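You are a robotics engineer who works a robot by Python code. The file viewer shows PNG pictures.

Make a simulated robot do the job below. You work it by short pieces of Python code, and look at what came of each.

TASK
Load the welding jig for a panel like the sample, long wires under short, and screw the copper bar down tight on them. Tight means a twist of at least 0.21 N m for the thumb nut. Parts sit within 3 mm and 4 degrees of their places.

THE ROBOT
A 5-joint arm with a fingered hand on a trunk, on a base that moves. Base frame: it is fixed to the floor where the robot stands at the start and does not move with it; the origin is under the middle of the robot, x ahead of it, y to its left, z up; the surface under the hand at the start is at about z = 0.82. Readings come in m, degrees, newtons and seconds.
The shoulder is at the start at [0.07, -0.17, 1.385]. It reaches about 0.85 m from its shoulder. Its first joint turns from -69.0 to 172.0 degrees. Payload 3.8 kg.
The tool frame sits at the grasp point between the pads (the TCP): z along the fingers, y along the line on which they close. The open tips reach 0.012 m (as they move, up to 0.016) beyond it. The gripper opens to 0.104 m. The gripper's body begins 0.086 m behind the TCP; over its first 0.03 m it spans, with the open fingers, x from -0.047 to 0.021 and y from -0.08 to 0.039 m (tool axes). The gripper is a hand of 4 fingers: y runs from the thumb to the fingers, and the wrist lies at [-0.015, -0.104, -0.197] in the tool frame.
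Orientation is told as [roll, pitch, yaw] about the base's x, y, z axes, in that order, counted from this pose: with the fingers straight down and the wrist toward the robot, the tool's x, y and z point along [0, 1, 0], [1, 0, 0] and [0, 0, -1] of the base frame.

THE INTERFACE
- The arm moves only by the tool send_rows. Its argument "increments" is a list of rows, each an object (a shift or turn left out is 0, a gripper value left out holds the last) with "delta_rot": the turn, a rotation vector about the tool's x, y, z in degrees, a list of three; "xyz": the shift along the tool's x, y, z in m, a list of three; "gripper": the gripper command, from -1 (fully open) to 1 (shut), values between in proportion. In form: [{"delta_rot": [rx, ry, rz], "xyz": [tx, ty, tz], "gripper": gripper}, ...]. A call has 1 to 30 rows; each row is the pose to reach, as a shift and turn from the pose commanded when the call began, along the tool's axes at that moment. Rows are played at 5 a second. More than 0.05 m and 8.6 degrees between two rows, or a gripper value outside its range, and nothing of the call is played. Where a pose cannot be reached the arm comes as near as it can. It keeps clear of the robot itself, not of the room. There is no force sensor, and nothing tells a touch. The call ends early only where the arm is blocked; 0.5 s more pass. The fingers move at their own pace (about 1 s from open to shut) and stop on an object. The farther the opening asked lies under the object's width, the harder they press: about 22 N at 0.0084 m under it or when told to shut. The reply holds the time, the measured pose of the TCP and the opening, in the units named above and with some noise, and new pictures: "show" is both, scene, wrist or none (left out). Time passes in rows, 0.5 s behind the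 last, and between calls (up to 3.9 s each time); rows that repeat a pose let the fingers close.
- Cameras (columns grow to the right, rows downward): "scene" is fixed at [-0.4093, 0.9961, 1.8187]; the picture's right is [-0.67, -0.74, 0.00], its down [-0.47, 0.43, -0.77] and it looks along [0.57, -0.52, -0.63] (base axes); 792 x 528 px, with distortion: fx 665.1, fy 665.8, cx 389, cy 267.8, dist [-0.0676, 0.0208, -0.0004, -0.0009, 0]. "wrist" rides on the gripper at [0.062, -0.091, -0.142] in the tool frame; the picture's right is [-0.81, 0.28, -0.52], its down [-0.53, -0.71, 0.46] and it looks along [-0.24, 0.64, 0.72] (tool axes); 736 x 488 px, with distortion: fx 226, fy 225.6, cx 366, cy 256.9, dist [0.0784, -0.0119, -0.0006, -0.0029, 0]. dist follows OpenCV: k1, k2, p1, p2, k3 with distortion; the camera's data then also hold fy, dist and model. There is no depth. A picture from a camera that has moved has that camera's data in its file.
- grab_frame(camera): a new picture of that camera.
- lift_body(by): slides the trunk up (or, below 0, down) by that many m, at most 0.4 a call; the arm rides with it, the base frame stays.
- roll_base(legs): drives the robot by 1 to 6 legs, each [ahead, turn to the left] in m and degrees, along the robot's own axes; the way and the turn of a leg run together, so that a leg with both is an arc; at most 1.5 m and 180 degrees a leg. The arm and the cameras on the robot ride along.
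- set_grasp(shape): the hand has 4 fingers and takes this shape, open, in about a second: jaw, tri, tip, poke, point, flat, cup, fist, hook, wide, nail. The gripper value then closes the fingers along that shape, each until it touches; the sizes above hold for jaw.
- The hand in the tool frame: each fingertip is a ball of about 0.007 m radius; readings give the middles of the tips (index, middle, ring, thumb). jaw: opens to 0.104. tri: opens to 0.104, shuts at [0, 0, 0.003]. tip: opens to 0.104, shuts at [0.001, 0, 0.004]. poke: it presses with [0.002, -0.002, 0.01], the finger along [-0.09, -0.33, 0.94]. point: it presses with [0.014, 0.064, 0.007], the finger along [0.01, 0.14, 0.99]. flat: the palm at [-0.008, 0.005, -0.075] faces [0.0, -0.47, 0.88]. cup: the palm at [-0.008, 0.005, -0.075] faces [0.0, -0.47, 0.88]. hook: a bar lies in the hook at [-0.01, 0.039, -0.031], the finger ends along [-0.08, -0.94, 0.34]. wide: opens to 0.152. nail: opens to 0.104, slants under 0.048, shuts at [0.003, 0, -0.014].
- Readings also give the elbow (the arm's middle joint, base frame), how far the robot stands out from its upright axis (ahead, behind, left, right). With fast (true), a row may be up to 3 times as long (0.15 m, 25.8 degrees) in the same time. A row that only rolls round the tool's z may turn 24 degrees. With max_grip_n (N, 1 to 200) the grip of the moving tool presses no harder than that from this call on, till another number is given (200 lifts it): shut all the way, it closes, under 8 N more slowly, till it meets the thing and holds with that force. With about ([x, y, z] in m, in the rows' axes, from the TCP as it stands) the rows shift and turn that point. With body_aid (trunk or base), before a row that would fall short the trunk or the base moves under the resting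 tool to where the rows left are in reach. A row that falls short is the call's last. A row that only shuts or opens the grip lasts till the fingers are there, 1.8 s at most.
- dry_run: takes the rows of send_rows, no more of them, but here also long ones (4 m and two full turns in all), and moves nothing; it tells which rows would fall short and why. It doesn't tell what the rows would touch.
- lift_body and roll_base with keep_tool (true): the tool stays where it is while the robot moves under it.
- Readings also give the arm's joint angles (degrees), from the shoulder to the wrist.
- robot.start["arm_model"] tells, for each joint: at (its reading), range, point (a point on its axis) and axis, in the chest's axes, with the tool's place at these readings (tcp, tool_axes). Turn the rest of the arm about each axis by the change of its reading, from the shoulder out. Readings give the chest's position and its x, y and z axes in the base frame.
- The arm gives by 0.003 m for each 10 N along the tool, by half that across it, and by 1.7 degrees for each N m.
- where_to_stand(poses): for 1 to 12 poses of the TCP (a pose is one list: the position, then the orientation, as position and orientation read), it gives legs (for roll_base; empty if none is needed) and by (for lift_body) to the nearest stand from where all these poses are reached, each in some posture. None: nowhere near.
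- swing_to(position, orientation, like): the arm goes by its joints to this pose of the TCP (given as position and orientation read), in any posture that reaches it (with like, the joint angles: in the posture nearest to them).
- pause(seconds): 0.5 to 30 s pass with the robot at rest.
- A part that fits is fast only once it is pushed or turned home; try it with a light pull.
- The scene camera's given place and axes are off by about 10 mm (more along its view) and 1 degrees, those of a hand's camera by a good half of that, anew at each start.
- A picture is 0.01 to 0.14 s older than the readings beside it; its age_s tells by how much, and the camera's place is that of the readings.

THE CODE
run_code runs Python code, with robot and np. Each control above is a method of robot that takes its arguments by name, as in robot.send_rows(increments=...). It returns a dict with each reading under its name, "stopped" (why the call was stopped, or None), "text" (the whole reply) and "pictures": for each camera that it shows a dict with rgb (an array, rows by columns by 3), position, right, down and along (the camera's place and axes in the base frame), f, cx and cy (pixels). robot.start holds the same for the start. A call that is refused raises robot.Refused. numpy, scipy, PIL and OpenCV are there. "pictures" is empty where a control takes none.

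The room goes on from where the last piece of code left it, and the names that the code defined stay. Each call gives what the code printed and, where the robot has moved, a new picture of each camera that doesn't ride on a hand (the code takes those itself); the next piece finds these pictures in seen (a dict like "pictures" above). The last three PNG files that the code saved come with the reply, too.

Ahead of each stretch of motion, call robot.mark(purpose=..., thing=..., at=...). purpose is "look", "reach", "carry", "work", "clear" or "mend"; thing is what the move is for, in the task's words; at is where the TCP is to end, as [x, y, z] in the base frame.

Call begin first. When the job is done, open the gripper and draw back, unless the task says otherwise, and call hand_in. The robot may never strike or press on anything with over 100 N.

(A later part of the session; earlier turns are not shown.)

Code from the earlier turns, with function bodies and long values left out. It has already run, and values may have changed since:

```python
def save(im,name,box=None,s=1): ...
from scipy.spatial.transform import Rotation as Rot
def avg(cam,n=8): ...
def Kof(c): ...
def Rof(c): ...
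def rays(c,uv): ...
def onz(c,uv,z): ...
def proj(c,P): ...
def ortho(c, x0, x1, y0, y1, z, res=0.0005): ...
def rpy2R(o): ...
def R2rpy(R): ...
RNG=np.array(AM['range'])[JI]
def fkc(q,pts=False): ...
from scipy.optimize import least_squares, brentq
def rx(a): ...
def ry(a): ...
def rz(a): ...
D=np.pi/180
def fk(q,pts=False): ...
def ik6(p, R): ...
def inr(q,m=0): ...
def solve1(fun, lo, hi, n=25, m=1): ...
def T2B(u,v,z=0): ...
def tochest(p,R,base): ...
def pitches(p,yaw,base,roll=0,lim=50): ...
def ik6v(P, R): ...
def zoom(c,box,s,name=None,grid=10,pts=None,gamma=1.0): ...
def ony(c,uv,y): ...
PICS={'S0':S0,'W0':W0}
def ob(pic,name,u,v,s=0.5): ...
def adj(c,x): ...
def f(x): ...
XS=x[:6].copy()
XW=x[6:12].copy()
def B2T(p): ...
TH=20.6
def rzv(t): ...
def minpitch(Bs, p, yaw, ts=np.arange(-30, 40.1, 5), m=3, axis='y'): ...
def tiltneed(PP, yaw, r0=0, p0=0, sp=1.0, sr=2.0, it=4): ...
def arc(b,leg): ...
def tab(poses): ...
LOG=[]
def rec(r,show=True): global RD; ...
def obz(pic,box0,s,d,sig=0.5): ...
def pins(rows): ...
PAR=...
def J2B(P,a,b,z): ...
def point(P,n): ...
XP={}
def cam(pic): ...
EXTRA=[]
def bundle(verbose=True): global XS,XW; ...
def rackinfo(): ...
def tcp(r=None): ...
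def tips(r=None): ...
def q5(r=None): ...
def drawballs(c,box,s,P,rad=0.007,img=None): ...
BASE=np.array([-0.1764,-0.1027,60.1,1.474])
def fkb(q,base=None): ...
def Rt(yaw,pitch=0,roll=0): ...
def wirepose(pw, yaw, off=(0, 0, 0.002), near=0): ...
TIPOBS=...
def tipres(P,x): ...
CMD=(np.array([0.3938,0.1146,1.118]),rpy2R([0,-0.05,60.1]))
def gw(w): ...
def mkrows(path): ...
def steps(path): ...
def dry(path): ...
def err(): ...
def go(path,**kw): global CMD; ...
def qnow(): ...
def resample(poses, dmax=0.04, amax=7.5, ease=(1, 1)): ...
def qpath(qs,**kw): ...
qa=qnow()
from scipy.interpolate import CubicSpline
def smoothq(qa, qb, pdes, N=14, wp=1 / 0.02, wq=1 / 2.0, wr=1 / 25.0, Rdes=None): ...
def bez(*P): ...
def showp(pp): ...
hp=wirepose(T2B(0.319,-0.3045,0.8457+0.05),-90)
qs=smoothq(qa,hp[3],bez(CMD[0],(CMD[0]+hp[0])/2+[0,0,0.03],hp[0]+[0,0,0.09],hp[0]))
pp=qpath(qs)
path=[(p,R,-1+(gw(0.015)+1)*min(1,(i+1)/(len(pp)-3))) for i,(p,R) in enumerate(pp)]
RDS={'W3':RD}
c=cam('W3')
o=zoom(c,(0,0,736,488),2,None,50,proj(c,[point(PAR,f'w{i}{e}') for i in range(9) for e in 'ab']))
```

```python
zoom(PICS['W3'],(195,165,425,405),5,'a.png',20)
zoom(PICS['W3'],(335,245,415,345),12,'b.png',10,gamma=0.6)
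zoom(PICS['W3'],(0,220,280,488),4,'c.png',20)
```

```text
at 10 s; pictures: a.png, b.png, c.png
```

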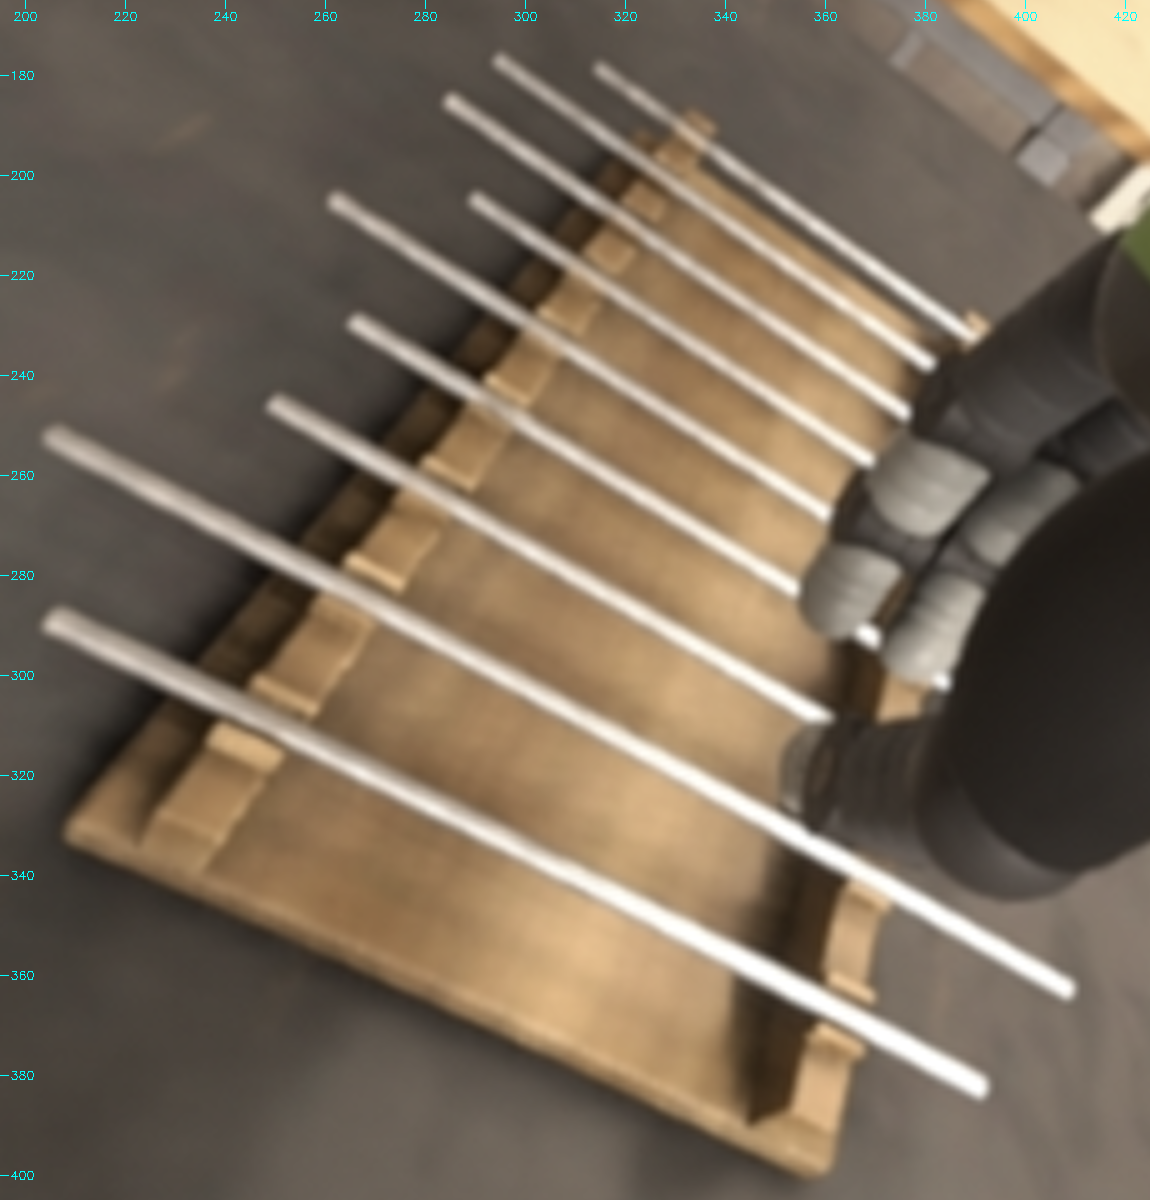

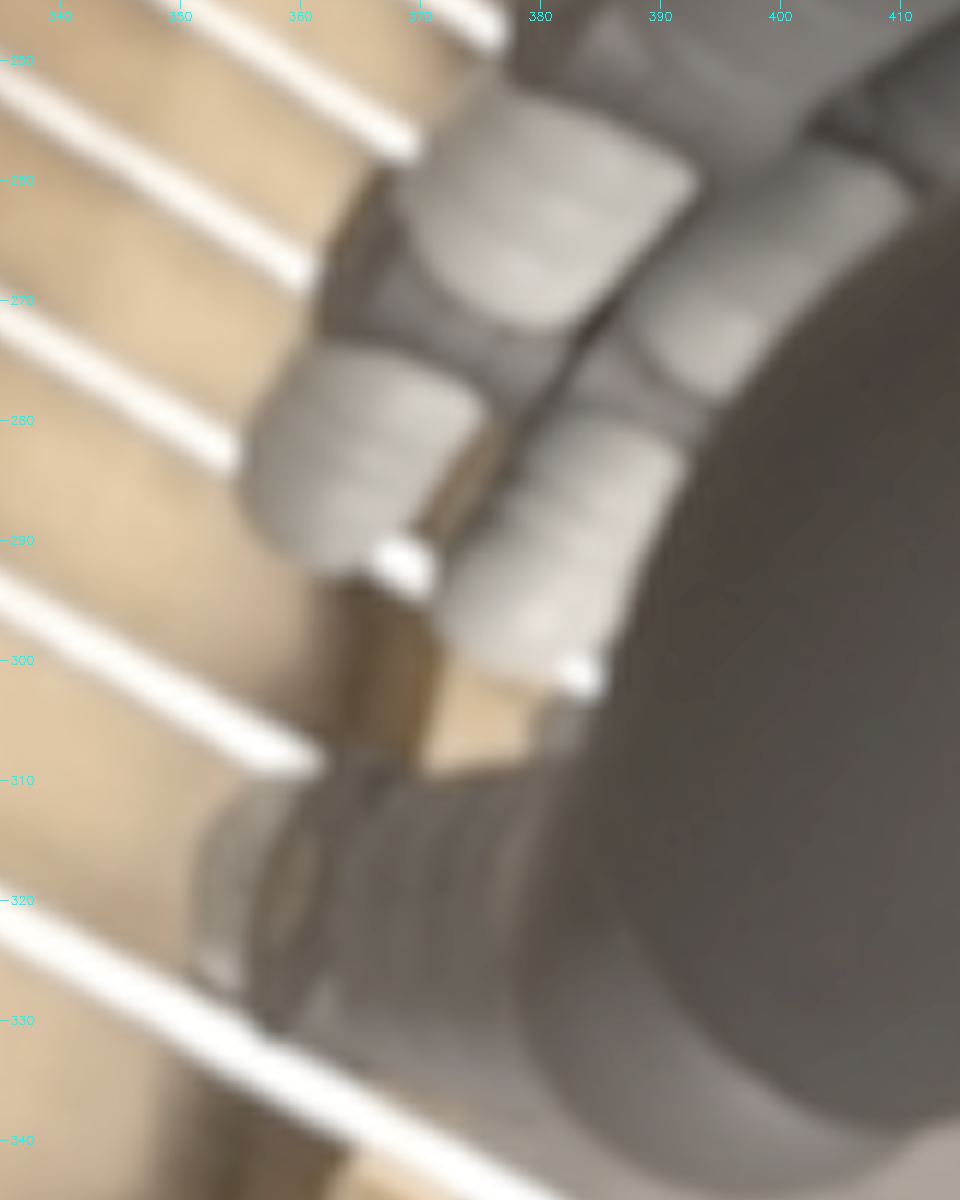

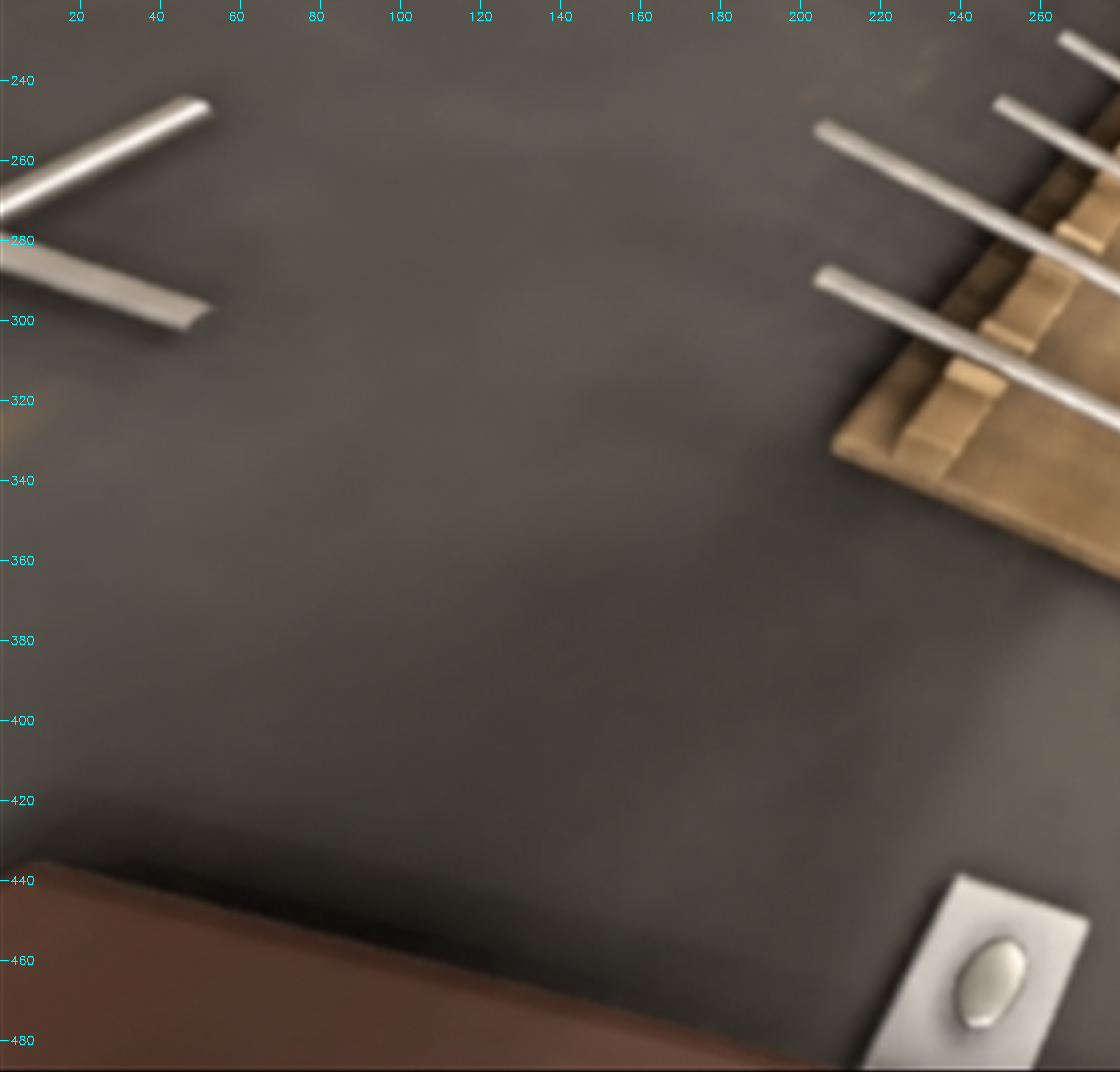

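```python
obz('W3',(195,165),5,dict(w0a=(50,618),w1a=(49,434),w2a=(271,402),w3a=(351,321),w4a=(332,199),w5a=(473,198),w6a=(447,99),w7a=(496,59),w8a=(597,67),w0b=(986,1090),w1b=(1073,993)),0.4)
obz('W3',(0,220),4,dict(l3=(200,103),s4b=(201,318),c10=(36,858)),0.8)
T3=tips()
TIPOBS+=[('W3',T3[0],(363,285),1.0),('W3',T3[1],(379.3,294),1.0),('W3',T3[3],(360.5,320),2.0),('S3',T3[1],(530.3,199.7),0.7),('S3',T3[3],(521.8,206.5),0.7)]
bundle(); print(tipres(PAR,np.r_[XS,XW]).round(1)); rackinfo()
for pic,r in [('W0',robot.start),('W1',LOG[0]),('W2',LOG[2]),('W3',LOG[3])]:
    p,R=tcp(r); c=PICS[pic]; print(pic,R.T@(c['position']-p),Rot.from_matrix(R.T@Rof(c)).as_rotvec(degrees=True))
```

```text
cost 50.4 393 XS [-0.0013 -0.0091  0.0105] [-0.1262 -0.7075 -0.068 ] 
XW [ 0.0025 -0.0042 -0.0078] [-0.3292 -0.2306 -0.1899] sd [0.0007 0.0007 0.0008] [0.1412 0.142  0.1041]
{'zt': (0.821, 0.0012), 'zw': (0.8467, 0.001), 'ju': (0.3388, 0.0005), 'jv': (-0.0422, 0.0006), 'ja': (-0.0048, 0.0027), 'pu': (0.0384, 0.0001), 'pv': (0.0382, 0.0001), 'zp': (0.8504, 0.0012), 'zpl': (0.8306, 0.0014), 'zk': (0.8586, 0.0019), 'zst': (0.8847, 0.0021), 'sd': (0.1306, 0.0009), 'zn': (0.8392, 0.0014), 'zb': (0.833, 0.0013)}
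S0 rms 0.28   []
W0 rms 0.33 [ 0.2 -0.1 -0. ] [0.02 0.   0.03] []
W1 rms 0.29 [-0.1  0.5 -0.1] [-0.04 -0.01 -0.06] []
W2 rms 0.33 [ 0.1 -0.3  0. ] [0.02 0.   0.02] []
W3 rms 0.34 [-0.2  0.6 -0.1] [-0.07 -0.01  0.  ] []
[ 0.6  0.  -0.3  0.1 -0.7 -0.9 -2.  -0.4 -0.5 -1.1  0.9 -0.3  0.4 -0.6  0.2 -0.3 -0.5  0.8  0.4  0.3]
0 [ 0.3379 -0.279   0.8467] 0.1755 20.51
1 [ 0.3379 -0.3054  0.8467] 0.2145 20.43
2 [ 0.338  -0.3324  0.8467] 0.1748 20.53
3 [ 0.338  -0.3601  0.8467] 0.1749 20.53
4 [ 0.3379 -0.3874  0.8467] 0.2145 20.55
5 [ 0.3379 -0.4137  0.8467] 0.1746 20.58
6 [ 0.3379 -0.4409  0.8467] 0.2148 20.56
7 [ 0.3377 -0.4683  0.8467] 0.2143 20.52
8 [ 0.3375 -0.4954  0.8467] 0.1755 20.59
W0 [ 0.0628 -0.09   -0.1401] [-33.4957  48.27   142.4085]
W1 [ 0.0627 -0.0899 -0.1422] [-33.1375  48.1096 142.7268]
W2 [ 0.061  -0.0904 -0.1407] [-33.3254  48.178  142.5304]
W3 [ 0.0641 -0.0912 -0.1415] [-33.1235  48.0694 142.4286]
at 10 s; pictures: none, as the robot has not moved
```

```python
MT=np.array([0.0624,-0.0906,-0.1414]); MR=Rot.from_rotvec([-33.27,48.157,142.52],degrees=True).as_matrix()
def fuse(c,poses):
    ps=[c['position']]+[p+R@MT for p,R in poses]; Rs=[Rof(c)]+[R@MR for p,R in poses]
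    c=dict(c); c['position']=np.mean(ps,0); c['right'],c['down'],c['along']=Rot.from_matrix(np.array(Rs)).mean().as_matrix().T; return c
for pic,r in [('W0',robot.start),('W1',LOG[0]),('W2',LOG[2]),('W3',LOG[3])]: PICS[pic]=fuse(PICS[pic],[tcp(r)])
def camtool(c):
    R=Rof(c)@MR.T; return c['position']-R@MT,R
TIPOBS=[(pic,(camtool(PICS['W'+pic[1:]])[0]+camtool(PICS['W'+pic[1:]])[1]@(tcp(r)[1].T@(X-tcp(r)[0]))),uv,s) for pic,X,uv,s in TIPOBS for r in [LOG[2] if pic[1]=='2' else LOG[3]]]
bundle(); rackinfo()
NP=[4]
def snap(n=4):
    k=NP[0]; NP[0]+=1
    PICS[f'W{k}']=fuse(avg('wrist',n),[tcp()]); PICS[f'S{k}']=avg('scene',n); RDS[f'W{k}']=RD
    print('pictures',k); return f'W{k}',f'S{k}'
OFF=np.array([0,0,0.003])
def vline(pw0,pw1,yaw,zs,g=None):
    out=[]
    for t in zs:
        s=wirepose(np.array(pw0)*(1-t)+np.array(pw1)*t,yaw,OFF); out.append((s[0],s[1],g))
    return out
def wmid(i): return (point(PAR,f'w{i}a')+point(PAR,f'w{i}b'))/2
G1=wmid(1)+T2B(-0.019,0,0)
path=vline(G1+[0,0,0.05],G1,-90,[0.2,0.48,0.72,0.88,0.97,1.0])
dry(path)
go(path)
w,s=snap()
c=cam(w); o=zoom(c,(200,160,480,420),4,None,20,proj(c,[point(PAR,f'w{i}{e}') for i in range(9) for e in 'ab']))
save(drawballs(c,(200,160,480,420),4,tips(),img=o),'a.png')
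save(drawballs(cam(s),(470,160,590,250),9,tips()),'b.png')
```

```text
cost 49.9 393 XS [-0.0013 -0.0096  0.0119] [-0.1523 -0.6876 -0.0936] 
XW [ 0.0009 -0.0044 -0.0078] [-0.3729 -0.0806 -0.2441] sd [0.0007 0.0007 0.0008] [0.1415 0.143  0.1044]
{'zt': (0.8208, 0.0012), 'zw': (0.8466, 0.001), 'ju': (0.3384, 0.0006), 'jv': (-0.0421, 0.0006), 'ja': (-0.0051, 0.0027), 'pu': (0.0383, 0.0001), 'pv': (0.0381, 0.0001), 'zp': (0.8504, 0.0012), 'zpl': (0.8304, 0.0014), 'zk': (0.8585, 0.0019), 'zst': (0.8846, 0.0021), 'sd': (0.1304, 0.0008), 'zn': (0.8386, 0.0014), 'zb': (0.8324, 0.0013)}
S0 rms 0.29   []
W0 rms 0.34 [ 0.3 -0.1  0.1] [0.02 0.03 0.03] []
W1 rms 0.28 [-0.1  0.3 -0.3] [-0.04 -0.02 -0.01] []
W2 rms 0.32 [ 0.3 -0.1  0.2] [ 0.01  0.04 -0.01] []
W3 rms 0.32 [-0.3  0.7 -0.3] [-0.06 -0.03 -0.01] []
0 [ 0.3377 -0.2788  0.8466] 0.1752 20.48
1 [ 0.3376 -0.3051  0.8466] 0.2142 20.41
2 [ 0.3376 -0.332   0.8466] 0.1747 20.46
3 [ 0.3376 -0.3597  0.8466] 0.1748 20.47
4 [ 0.3374 -0.3869  0.8466] 0.2143 20.49
5 [ 0.3374 -0.4133  0.8466] 0.1744 20.53
6 [ 0.3375 -0.4404  0.8466] 0.2146 20.51
7 [ 0.3372 -0.4678  0.8466] 0.2141 20.48
8 [ 0.337  -0.4949  0.8466] 0.1752 20.55
6 rows, max step [0.014 1.207] every row is in reach
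stopped: None | t 11.8 pos [0.4052, -0.1715, 0.8512] ori [-0.1, -4.9, -69.8] w 0.0138 q [-6.5, 33.2, 0.0, 64.6, 0.0, -84.6, 125.5] base [-0.1757, -0.1022, 60.3] chest [-0.1778, -0.1014, 1.4739]
  off (mm) [-0.3  1.8  1.6] deg [ 0.01  0.11 -0.41] tips [[0.0078, 0.0154, 0.0039], [-0.009, 0.0152, 0.0041], [-0.0252, -0.0066, -0.0548], [0.0, -0.0134, 0.0023]]
   ["joints allow a turn about the tool's z of: [0.0, 0.0]"]
pictures 4
at 12 s; pictures: scene, a.png, b.png
```

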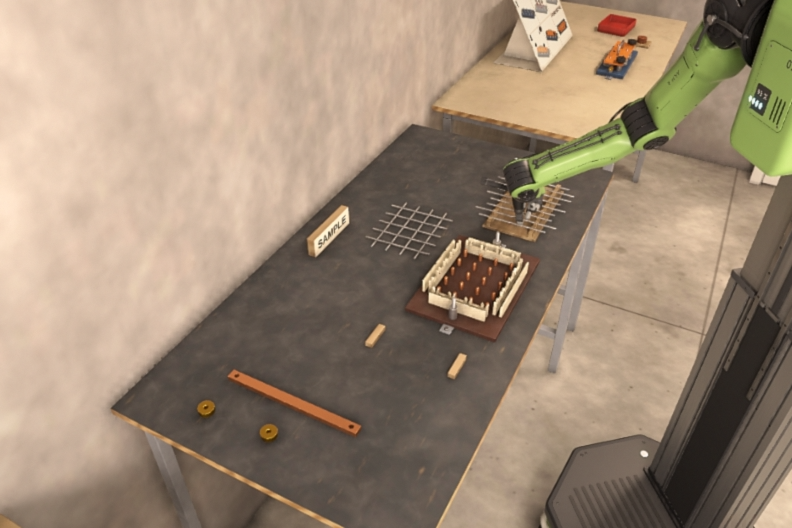

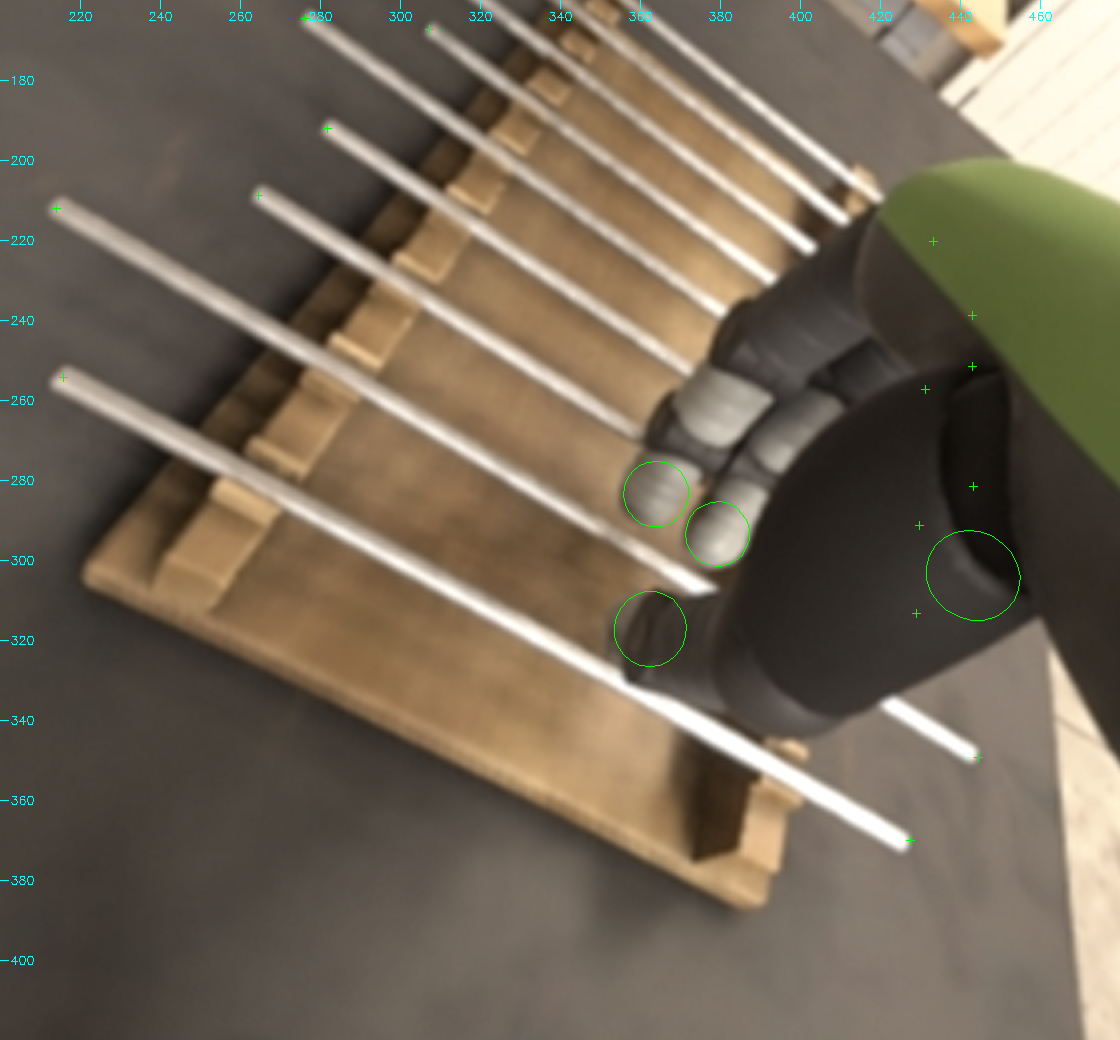

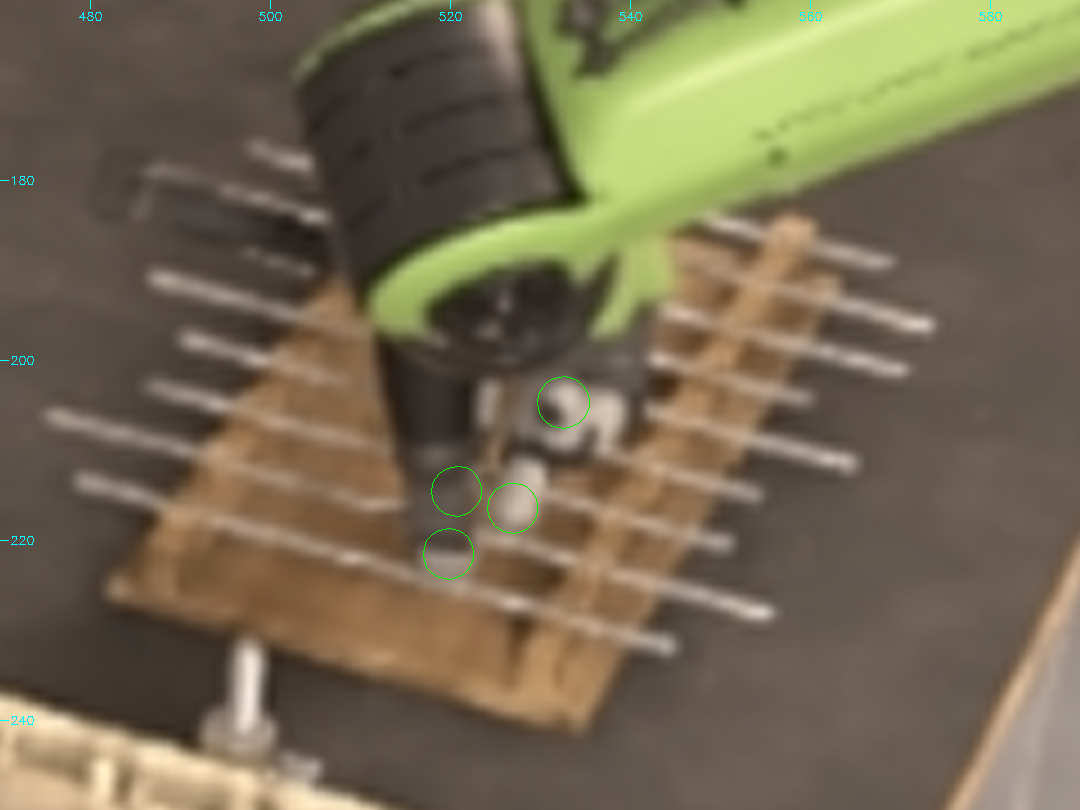

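```python
def intool(X,w):
    p,R=camtool(adj(PICS[w],XP.get(w,np.zeros(6)))); return (np.array(X)-p)@R
print(intool([point(PAR,'w1a'),point(PAR,'w1b')],'W4'))
G1b=G1+[0,0,-0.001]
s=wirepose(G1b,-90,OFF)
go([(s[0],s[1],gw(0.015)),(s[0],s[1],1.0)],max_grip_n=10)
w,s_=snap(2); zoom(PICS[w],(200,160,480,420),4,'a.png',20)
```

```text
[[ 0.1256  0.0009  0.0038]
 [-0.0887  0.0013  0.0043]]
stopped: None | t 13.2 pos [0.4052, -0.172, 0.8495] ori [-0.2, -4.8, -69.8] w 0.0 q [-6.3, 33.1, 0.0, 64.0, 0.0, -84.2, 125.4] base [-0.1757, -0.1022, 60.3] chest [-0.1777, -0.1013, 1.4739]
  off (mm) [-0.3  1.3  0.9] deg [-0.01  0.21 -0.42] tips [[0.0091, 0.0088, 0.005], [-0.0089, 0.0088, 0.0039], [-0.0252, -0.0066, -0.0548], [0.0001, -0.0073, 0.0033]]
   ["joints allow a turn about the tool's z of: [0.0, 0.0]"]
pictures 5
at 13 s; pictures: scene, a.png
```

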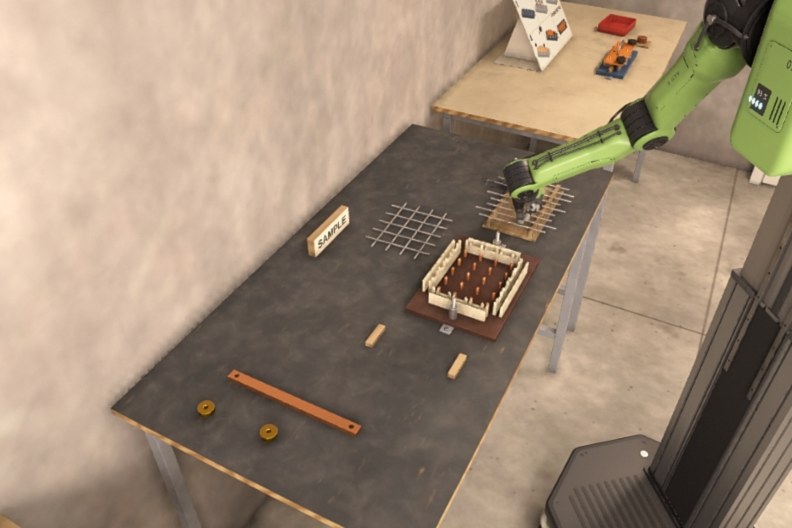

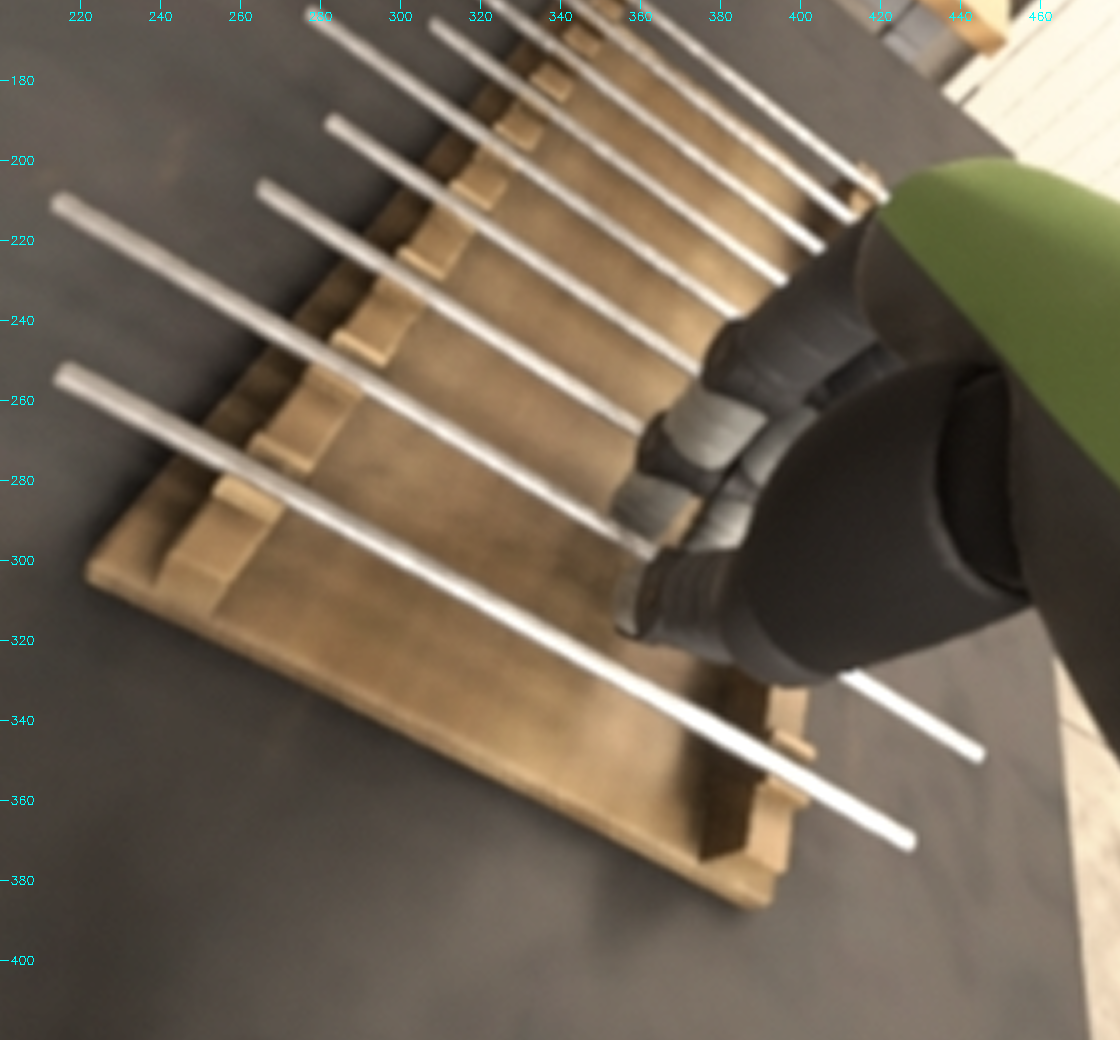

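```python
PL=J2B(PAR,1.5*PAR['pu'],-0.019,PAR['zp']+0.002)
robot.mark(purpose='carry',thing='long wire',at=PL.tolist())
go(vline(G1b,G1b+[0,0,0.06],-90,[0.08,0.25,0.55,0.85,1.0]))
w,s_=snap(4); zoom(PICS[w],(200,160,480,420),4,'a.png',20)
```

```text
stopped: None | t 14.8 pos [0.4045, -0.1728, 0.9093] ori [-0.1, -10.0, -69.5] w 0.0 q [-10.5, 36.8, 0.0, 78.7, 0.0, -98.2, 126.5] base [-0.1757, -0.1022, 60.3] chest [-0.1777, -0.1012, 1.4739]
  off (mm) [-0.9  0.2  0.7] deg [ 0.01  0.11 -0.12] tips [[0.0078, 0.005, 0.004], [-0.0083, 0.0049, 0.003], [-0.0246, -0.0038, -0.0652], [0.0003, -0.0032, 0.0021]]
   ["joints allow a turn about the tool's z of: [0.0, 0.0]"]
pictures 6
at 15 s; pictures: scene, a.png
```

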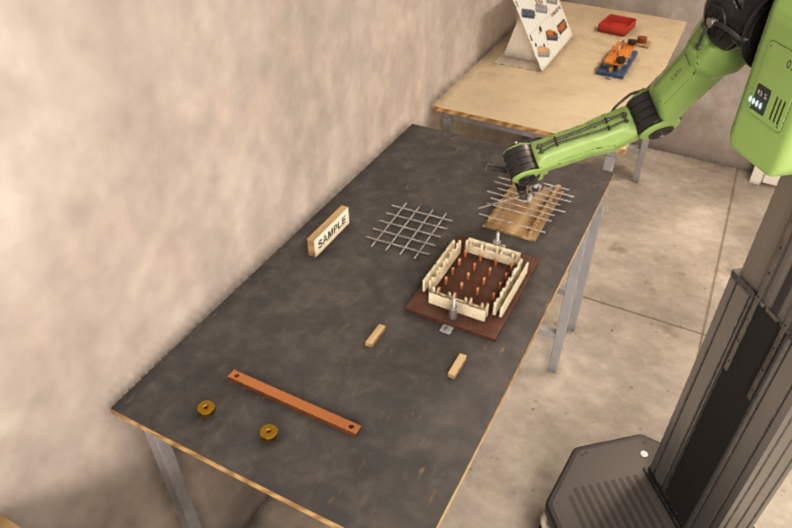

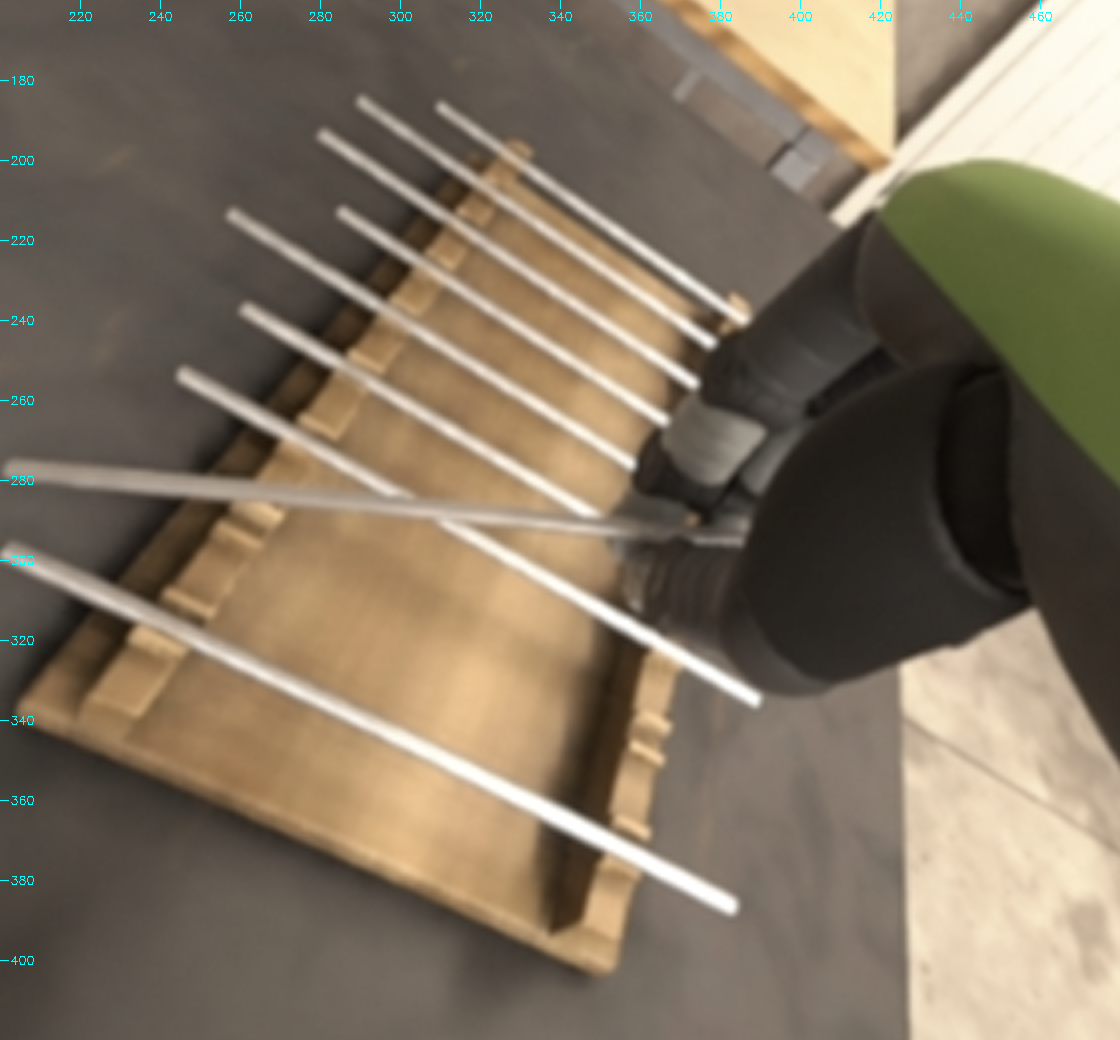

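```python
PICS['S6']=avg('scene',12); PICS['W6']=dict(PICS['W6'],rgb=avg('wrist',8)['rgb'])
zoom(PICS['S6'],(465,150,595,245),10,'a.png',10,gamma=0.8)
save(drawballs(cam('W6'),(325,240,415,335),11,tips(),img=zoom(PICS['W6'],(325,240,415,335),11,None,10,gamma=0.55)),'b.png')
zoom(PICS['W6'],(150,150,560,420),3,'c.png',20,gamma=0.7)
```

```text
at 15 s; pictures: a.png, b.png, c.png
```

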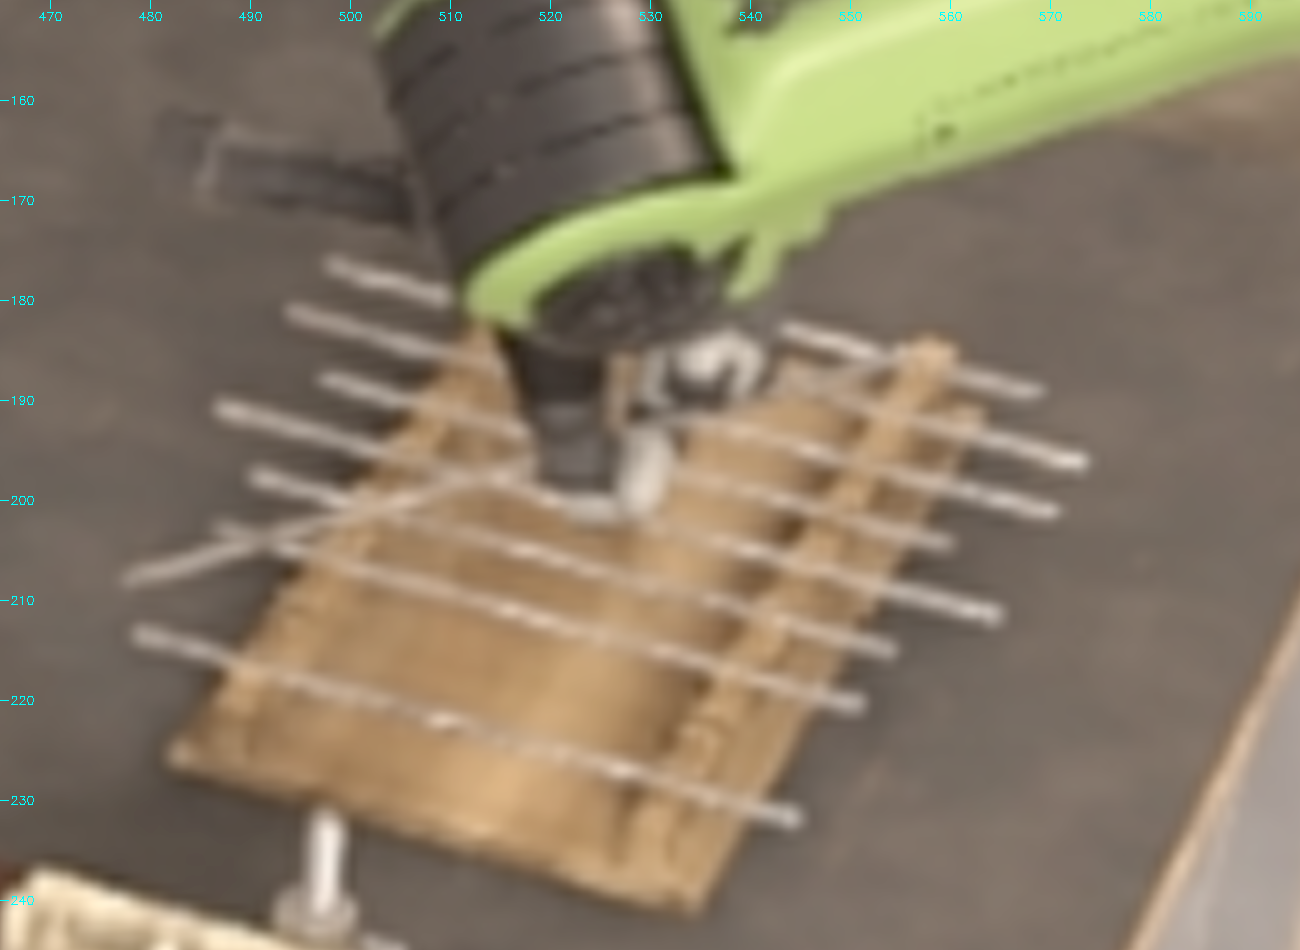

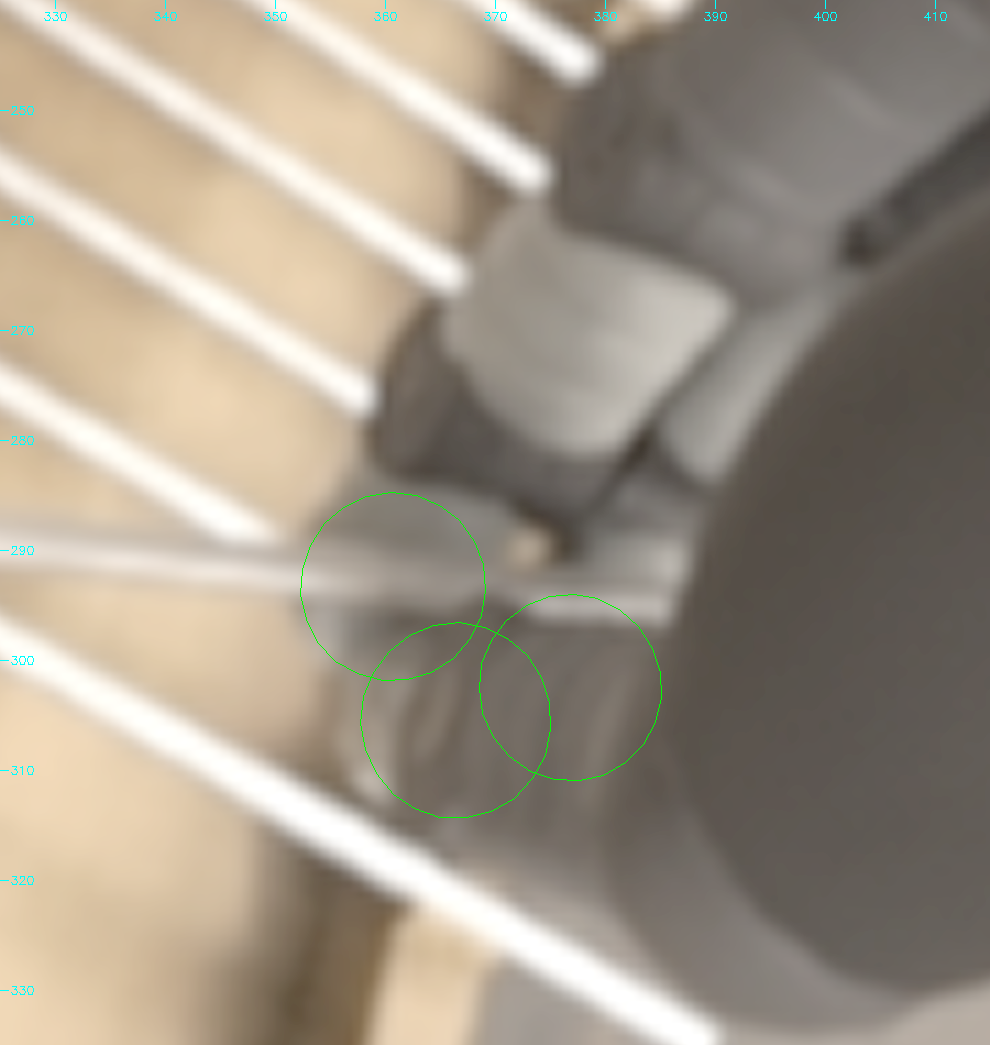

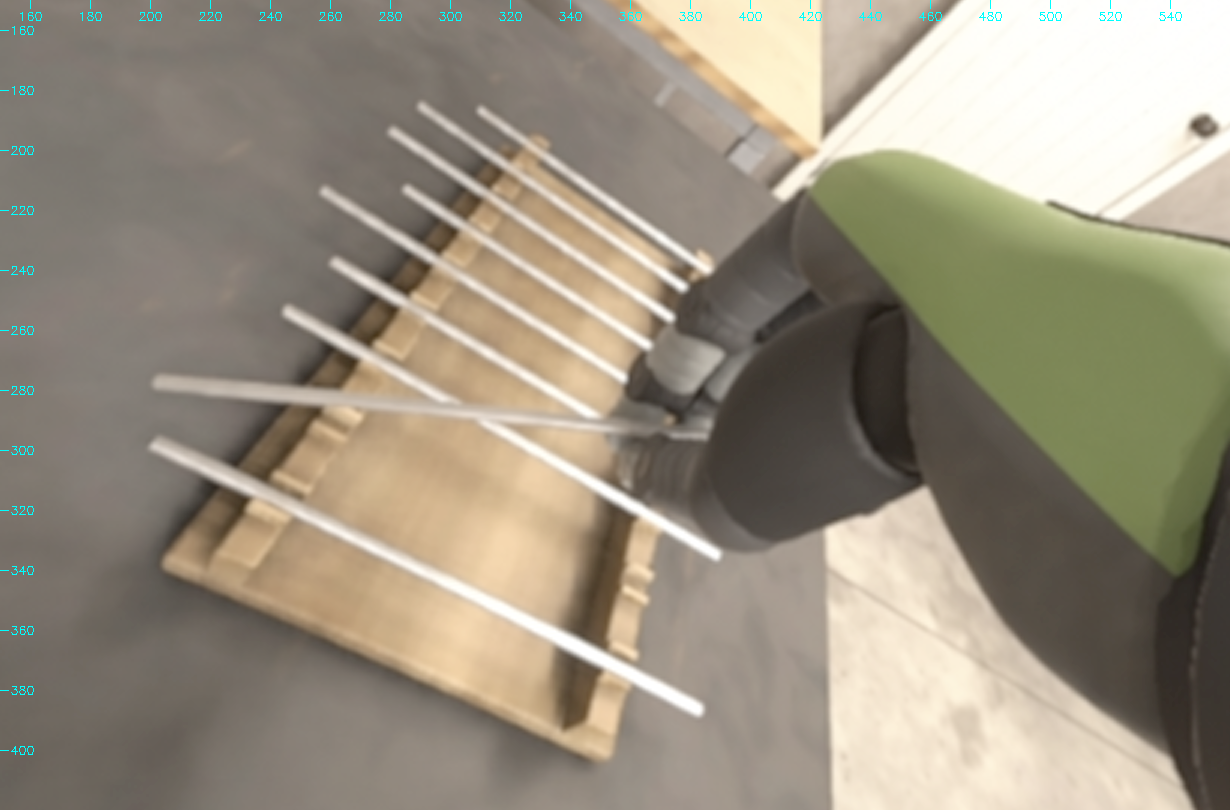

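```python
def tri(obs):
    A=np.zeros((3,3)); b=np.zeros(3)
    for c,uv,wt in obs:
        d=rays(c,[uv])[0]; M=(np.eye(3)-np.outer(d,d))*wt; A+=M; b+=M@c['position']
    return np.linalg.solve(A,b)
def plane(c,uv0,uv1):
    d=rays(c,[uv0,uv1]); n=np.cross(*d); return n/np.linalg.norm(n)
cw,cs=cam('W6'),cam('S6')
Ea=tri([(cw,(201,277.2),5),(cs,(477.2,208),1)]); print(B2T(Ea),proj(cw,Ea),proj(cs,Ea))
d=np.cross(plane(cw,(201,277.2),(385,294.5)),plane(cs,(477.2,208),(553,186))); d/=np.linalg.norm(d)
if d[2]<0: d=-d
print(B2T(d)); print(intool([Ea,Ea+d*0.125,Ea+d*0.14,Ea+d*0.2144],'W6'),proj(cs,Ea+d*0.2144))
```

```text
[ 0.4336 -0.2895  0.8529] [[200.8603 277.1549]] [[477.372  208.0401]]
[-0.8549 -0.1126  0.5064]
[[ 0.1151 -0.0244  0.0524]
 [ 0.0082  0.0007 -0.0073]
 [-0.0046  0.0037 -0.0145]
 [-0.0682  0.0186 -0.0501]] [[555.8445 185.2719]]
at 15 s; pictures: none, as the robot has not moved
```

```python
print('board corner',B2T(tri([(cam('W3'),(208.5,330),3),(cam('S0'),(482,225.3),1)])))
Pw=Ea+d*0.133; offw=intool(Pw,'W6'); print(B2T(Pw),offw)
robot.mark(purpose='mend',thing='long wire',at=T2B(0.319,-0.305,0.841).tolist())
path=[]
for t in [0.15,0.4,0.7,0.92,1.0]:
    tt=min(1,t*1.5); pw=B2T(Pw); pw[1]+=(-0.305-pw[1])*tt; pw[2]-=0.028*t
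    s=wirepose(T2B(*pw),-90-7.5*tt,offw); path.append((s[0],s[1],None))
dry(path); go(path)
w,s_=snap(4); zoom(PICS[w],(180,150,500,420),4,'a.png',20); zoom(PICS[s_],(465,160,595,245),9,'b.png',10,gamma=0.8)
```

```text
board corner [ 0.4079 -0.2632  0.8238]
[ 0.3199 -0.3045  0.9202] [ 0.0014  0.0023 -0.0111]
5 rows, max step [0.0084 3.    ] every row is in reach
stopped: None | t 16.1 pos [0.4056, -0.1722, 0.8825] ori [-0.1, -9.4, -76.9] w 0.0 q [-4.6, 34.1, 0.0, 67.3, 0.0, -95.6, 129.4] base [-0.1757, -0.1022, 60.3] chest [-0.1777, -0.1012, 1.4739]
  off (mm) [0.3 0.6 1.6] deg [-0.09  0.08 -0.02] tips [[0.0091, 0.0051, 0.0044], [-0.0083, 0.0049, 0.003], [-0.0247, -0.005, -0.0638], [0.0003, -0.0032, 0.0021]]
   ["joints allow a turn about the tool's z of: [0.0, 0.0]"]
pictures 7
at 16 s; pictures: scene, a.png, b.png
```

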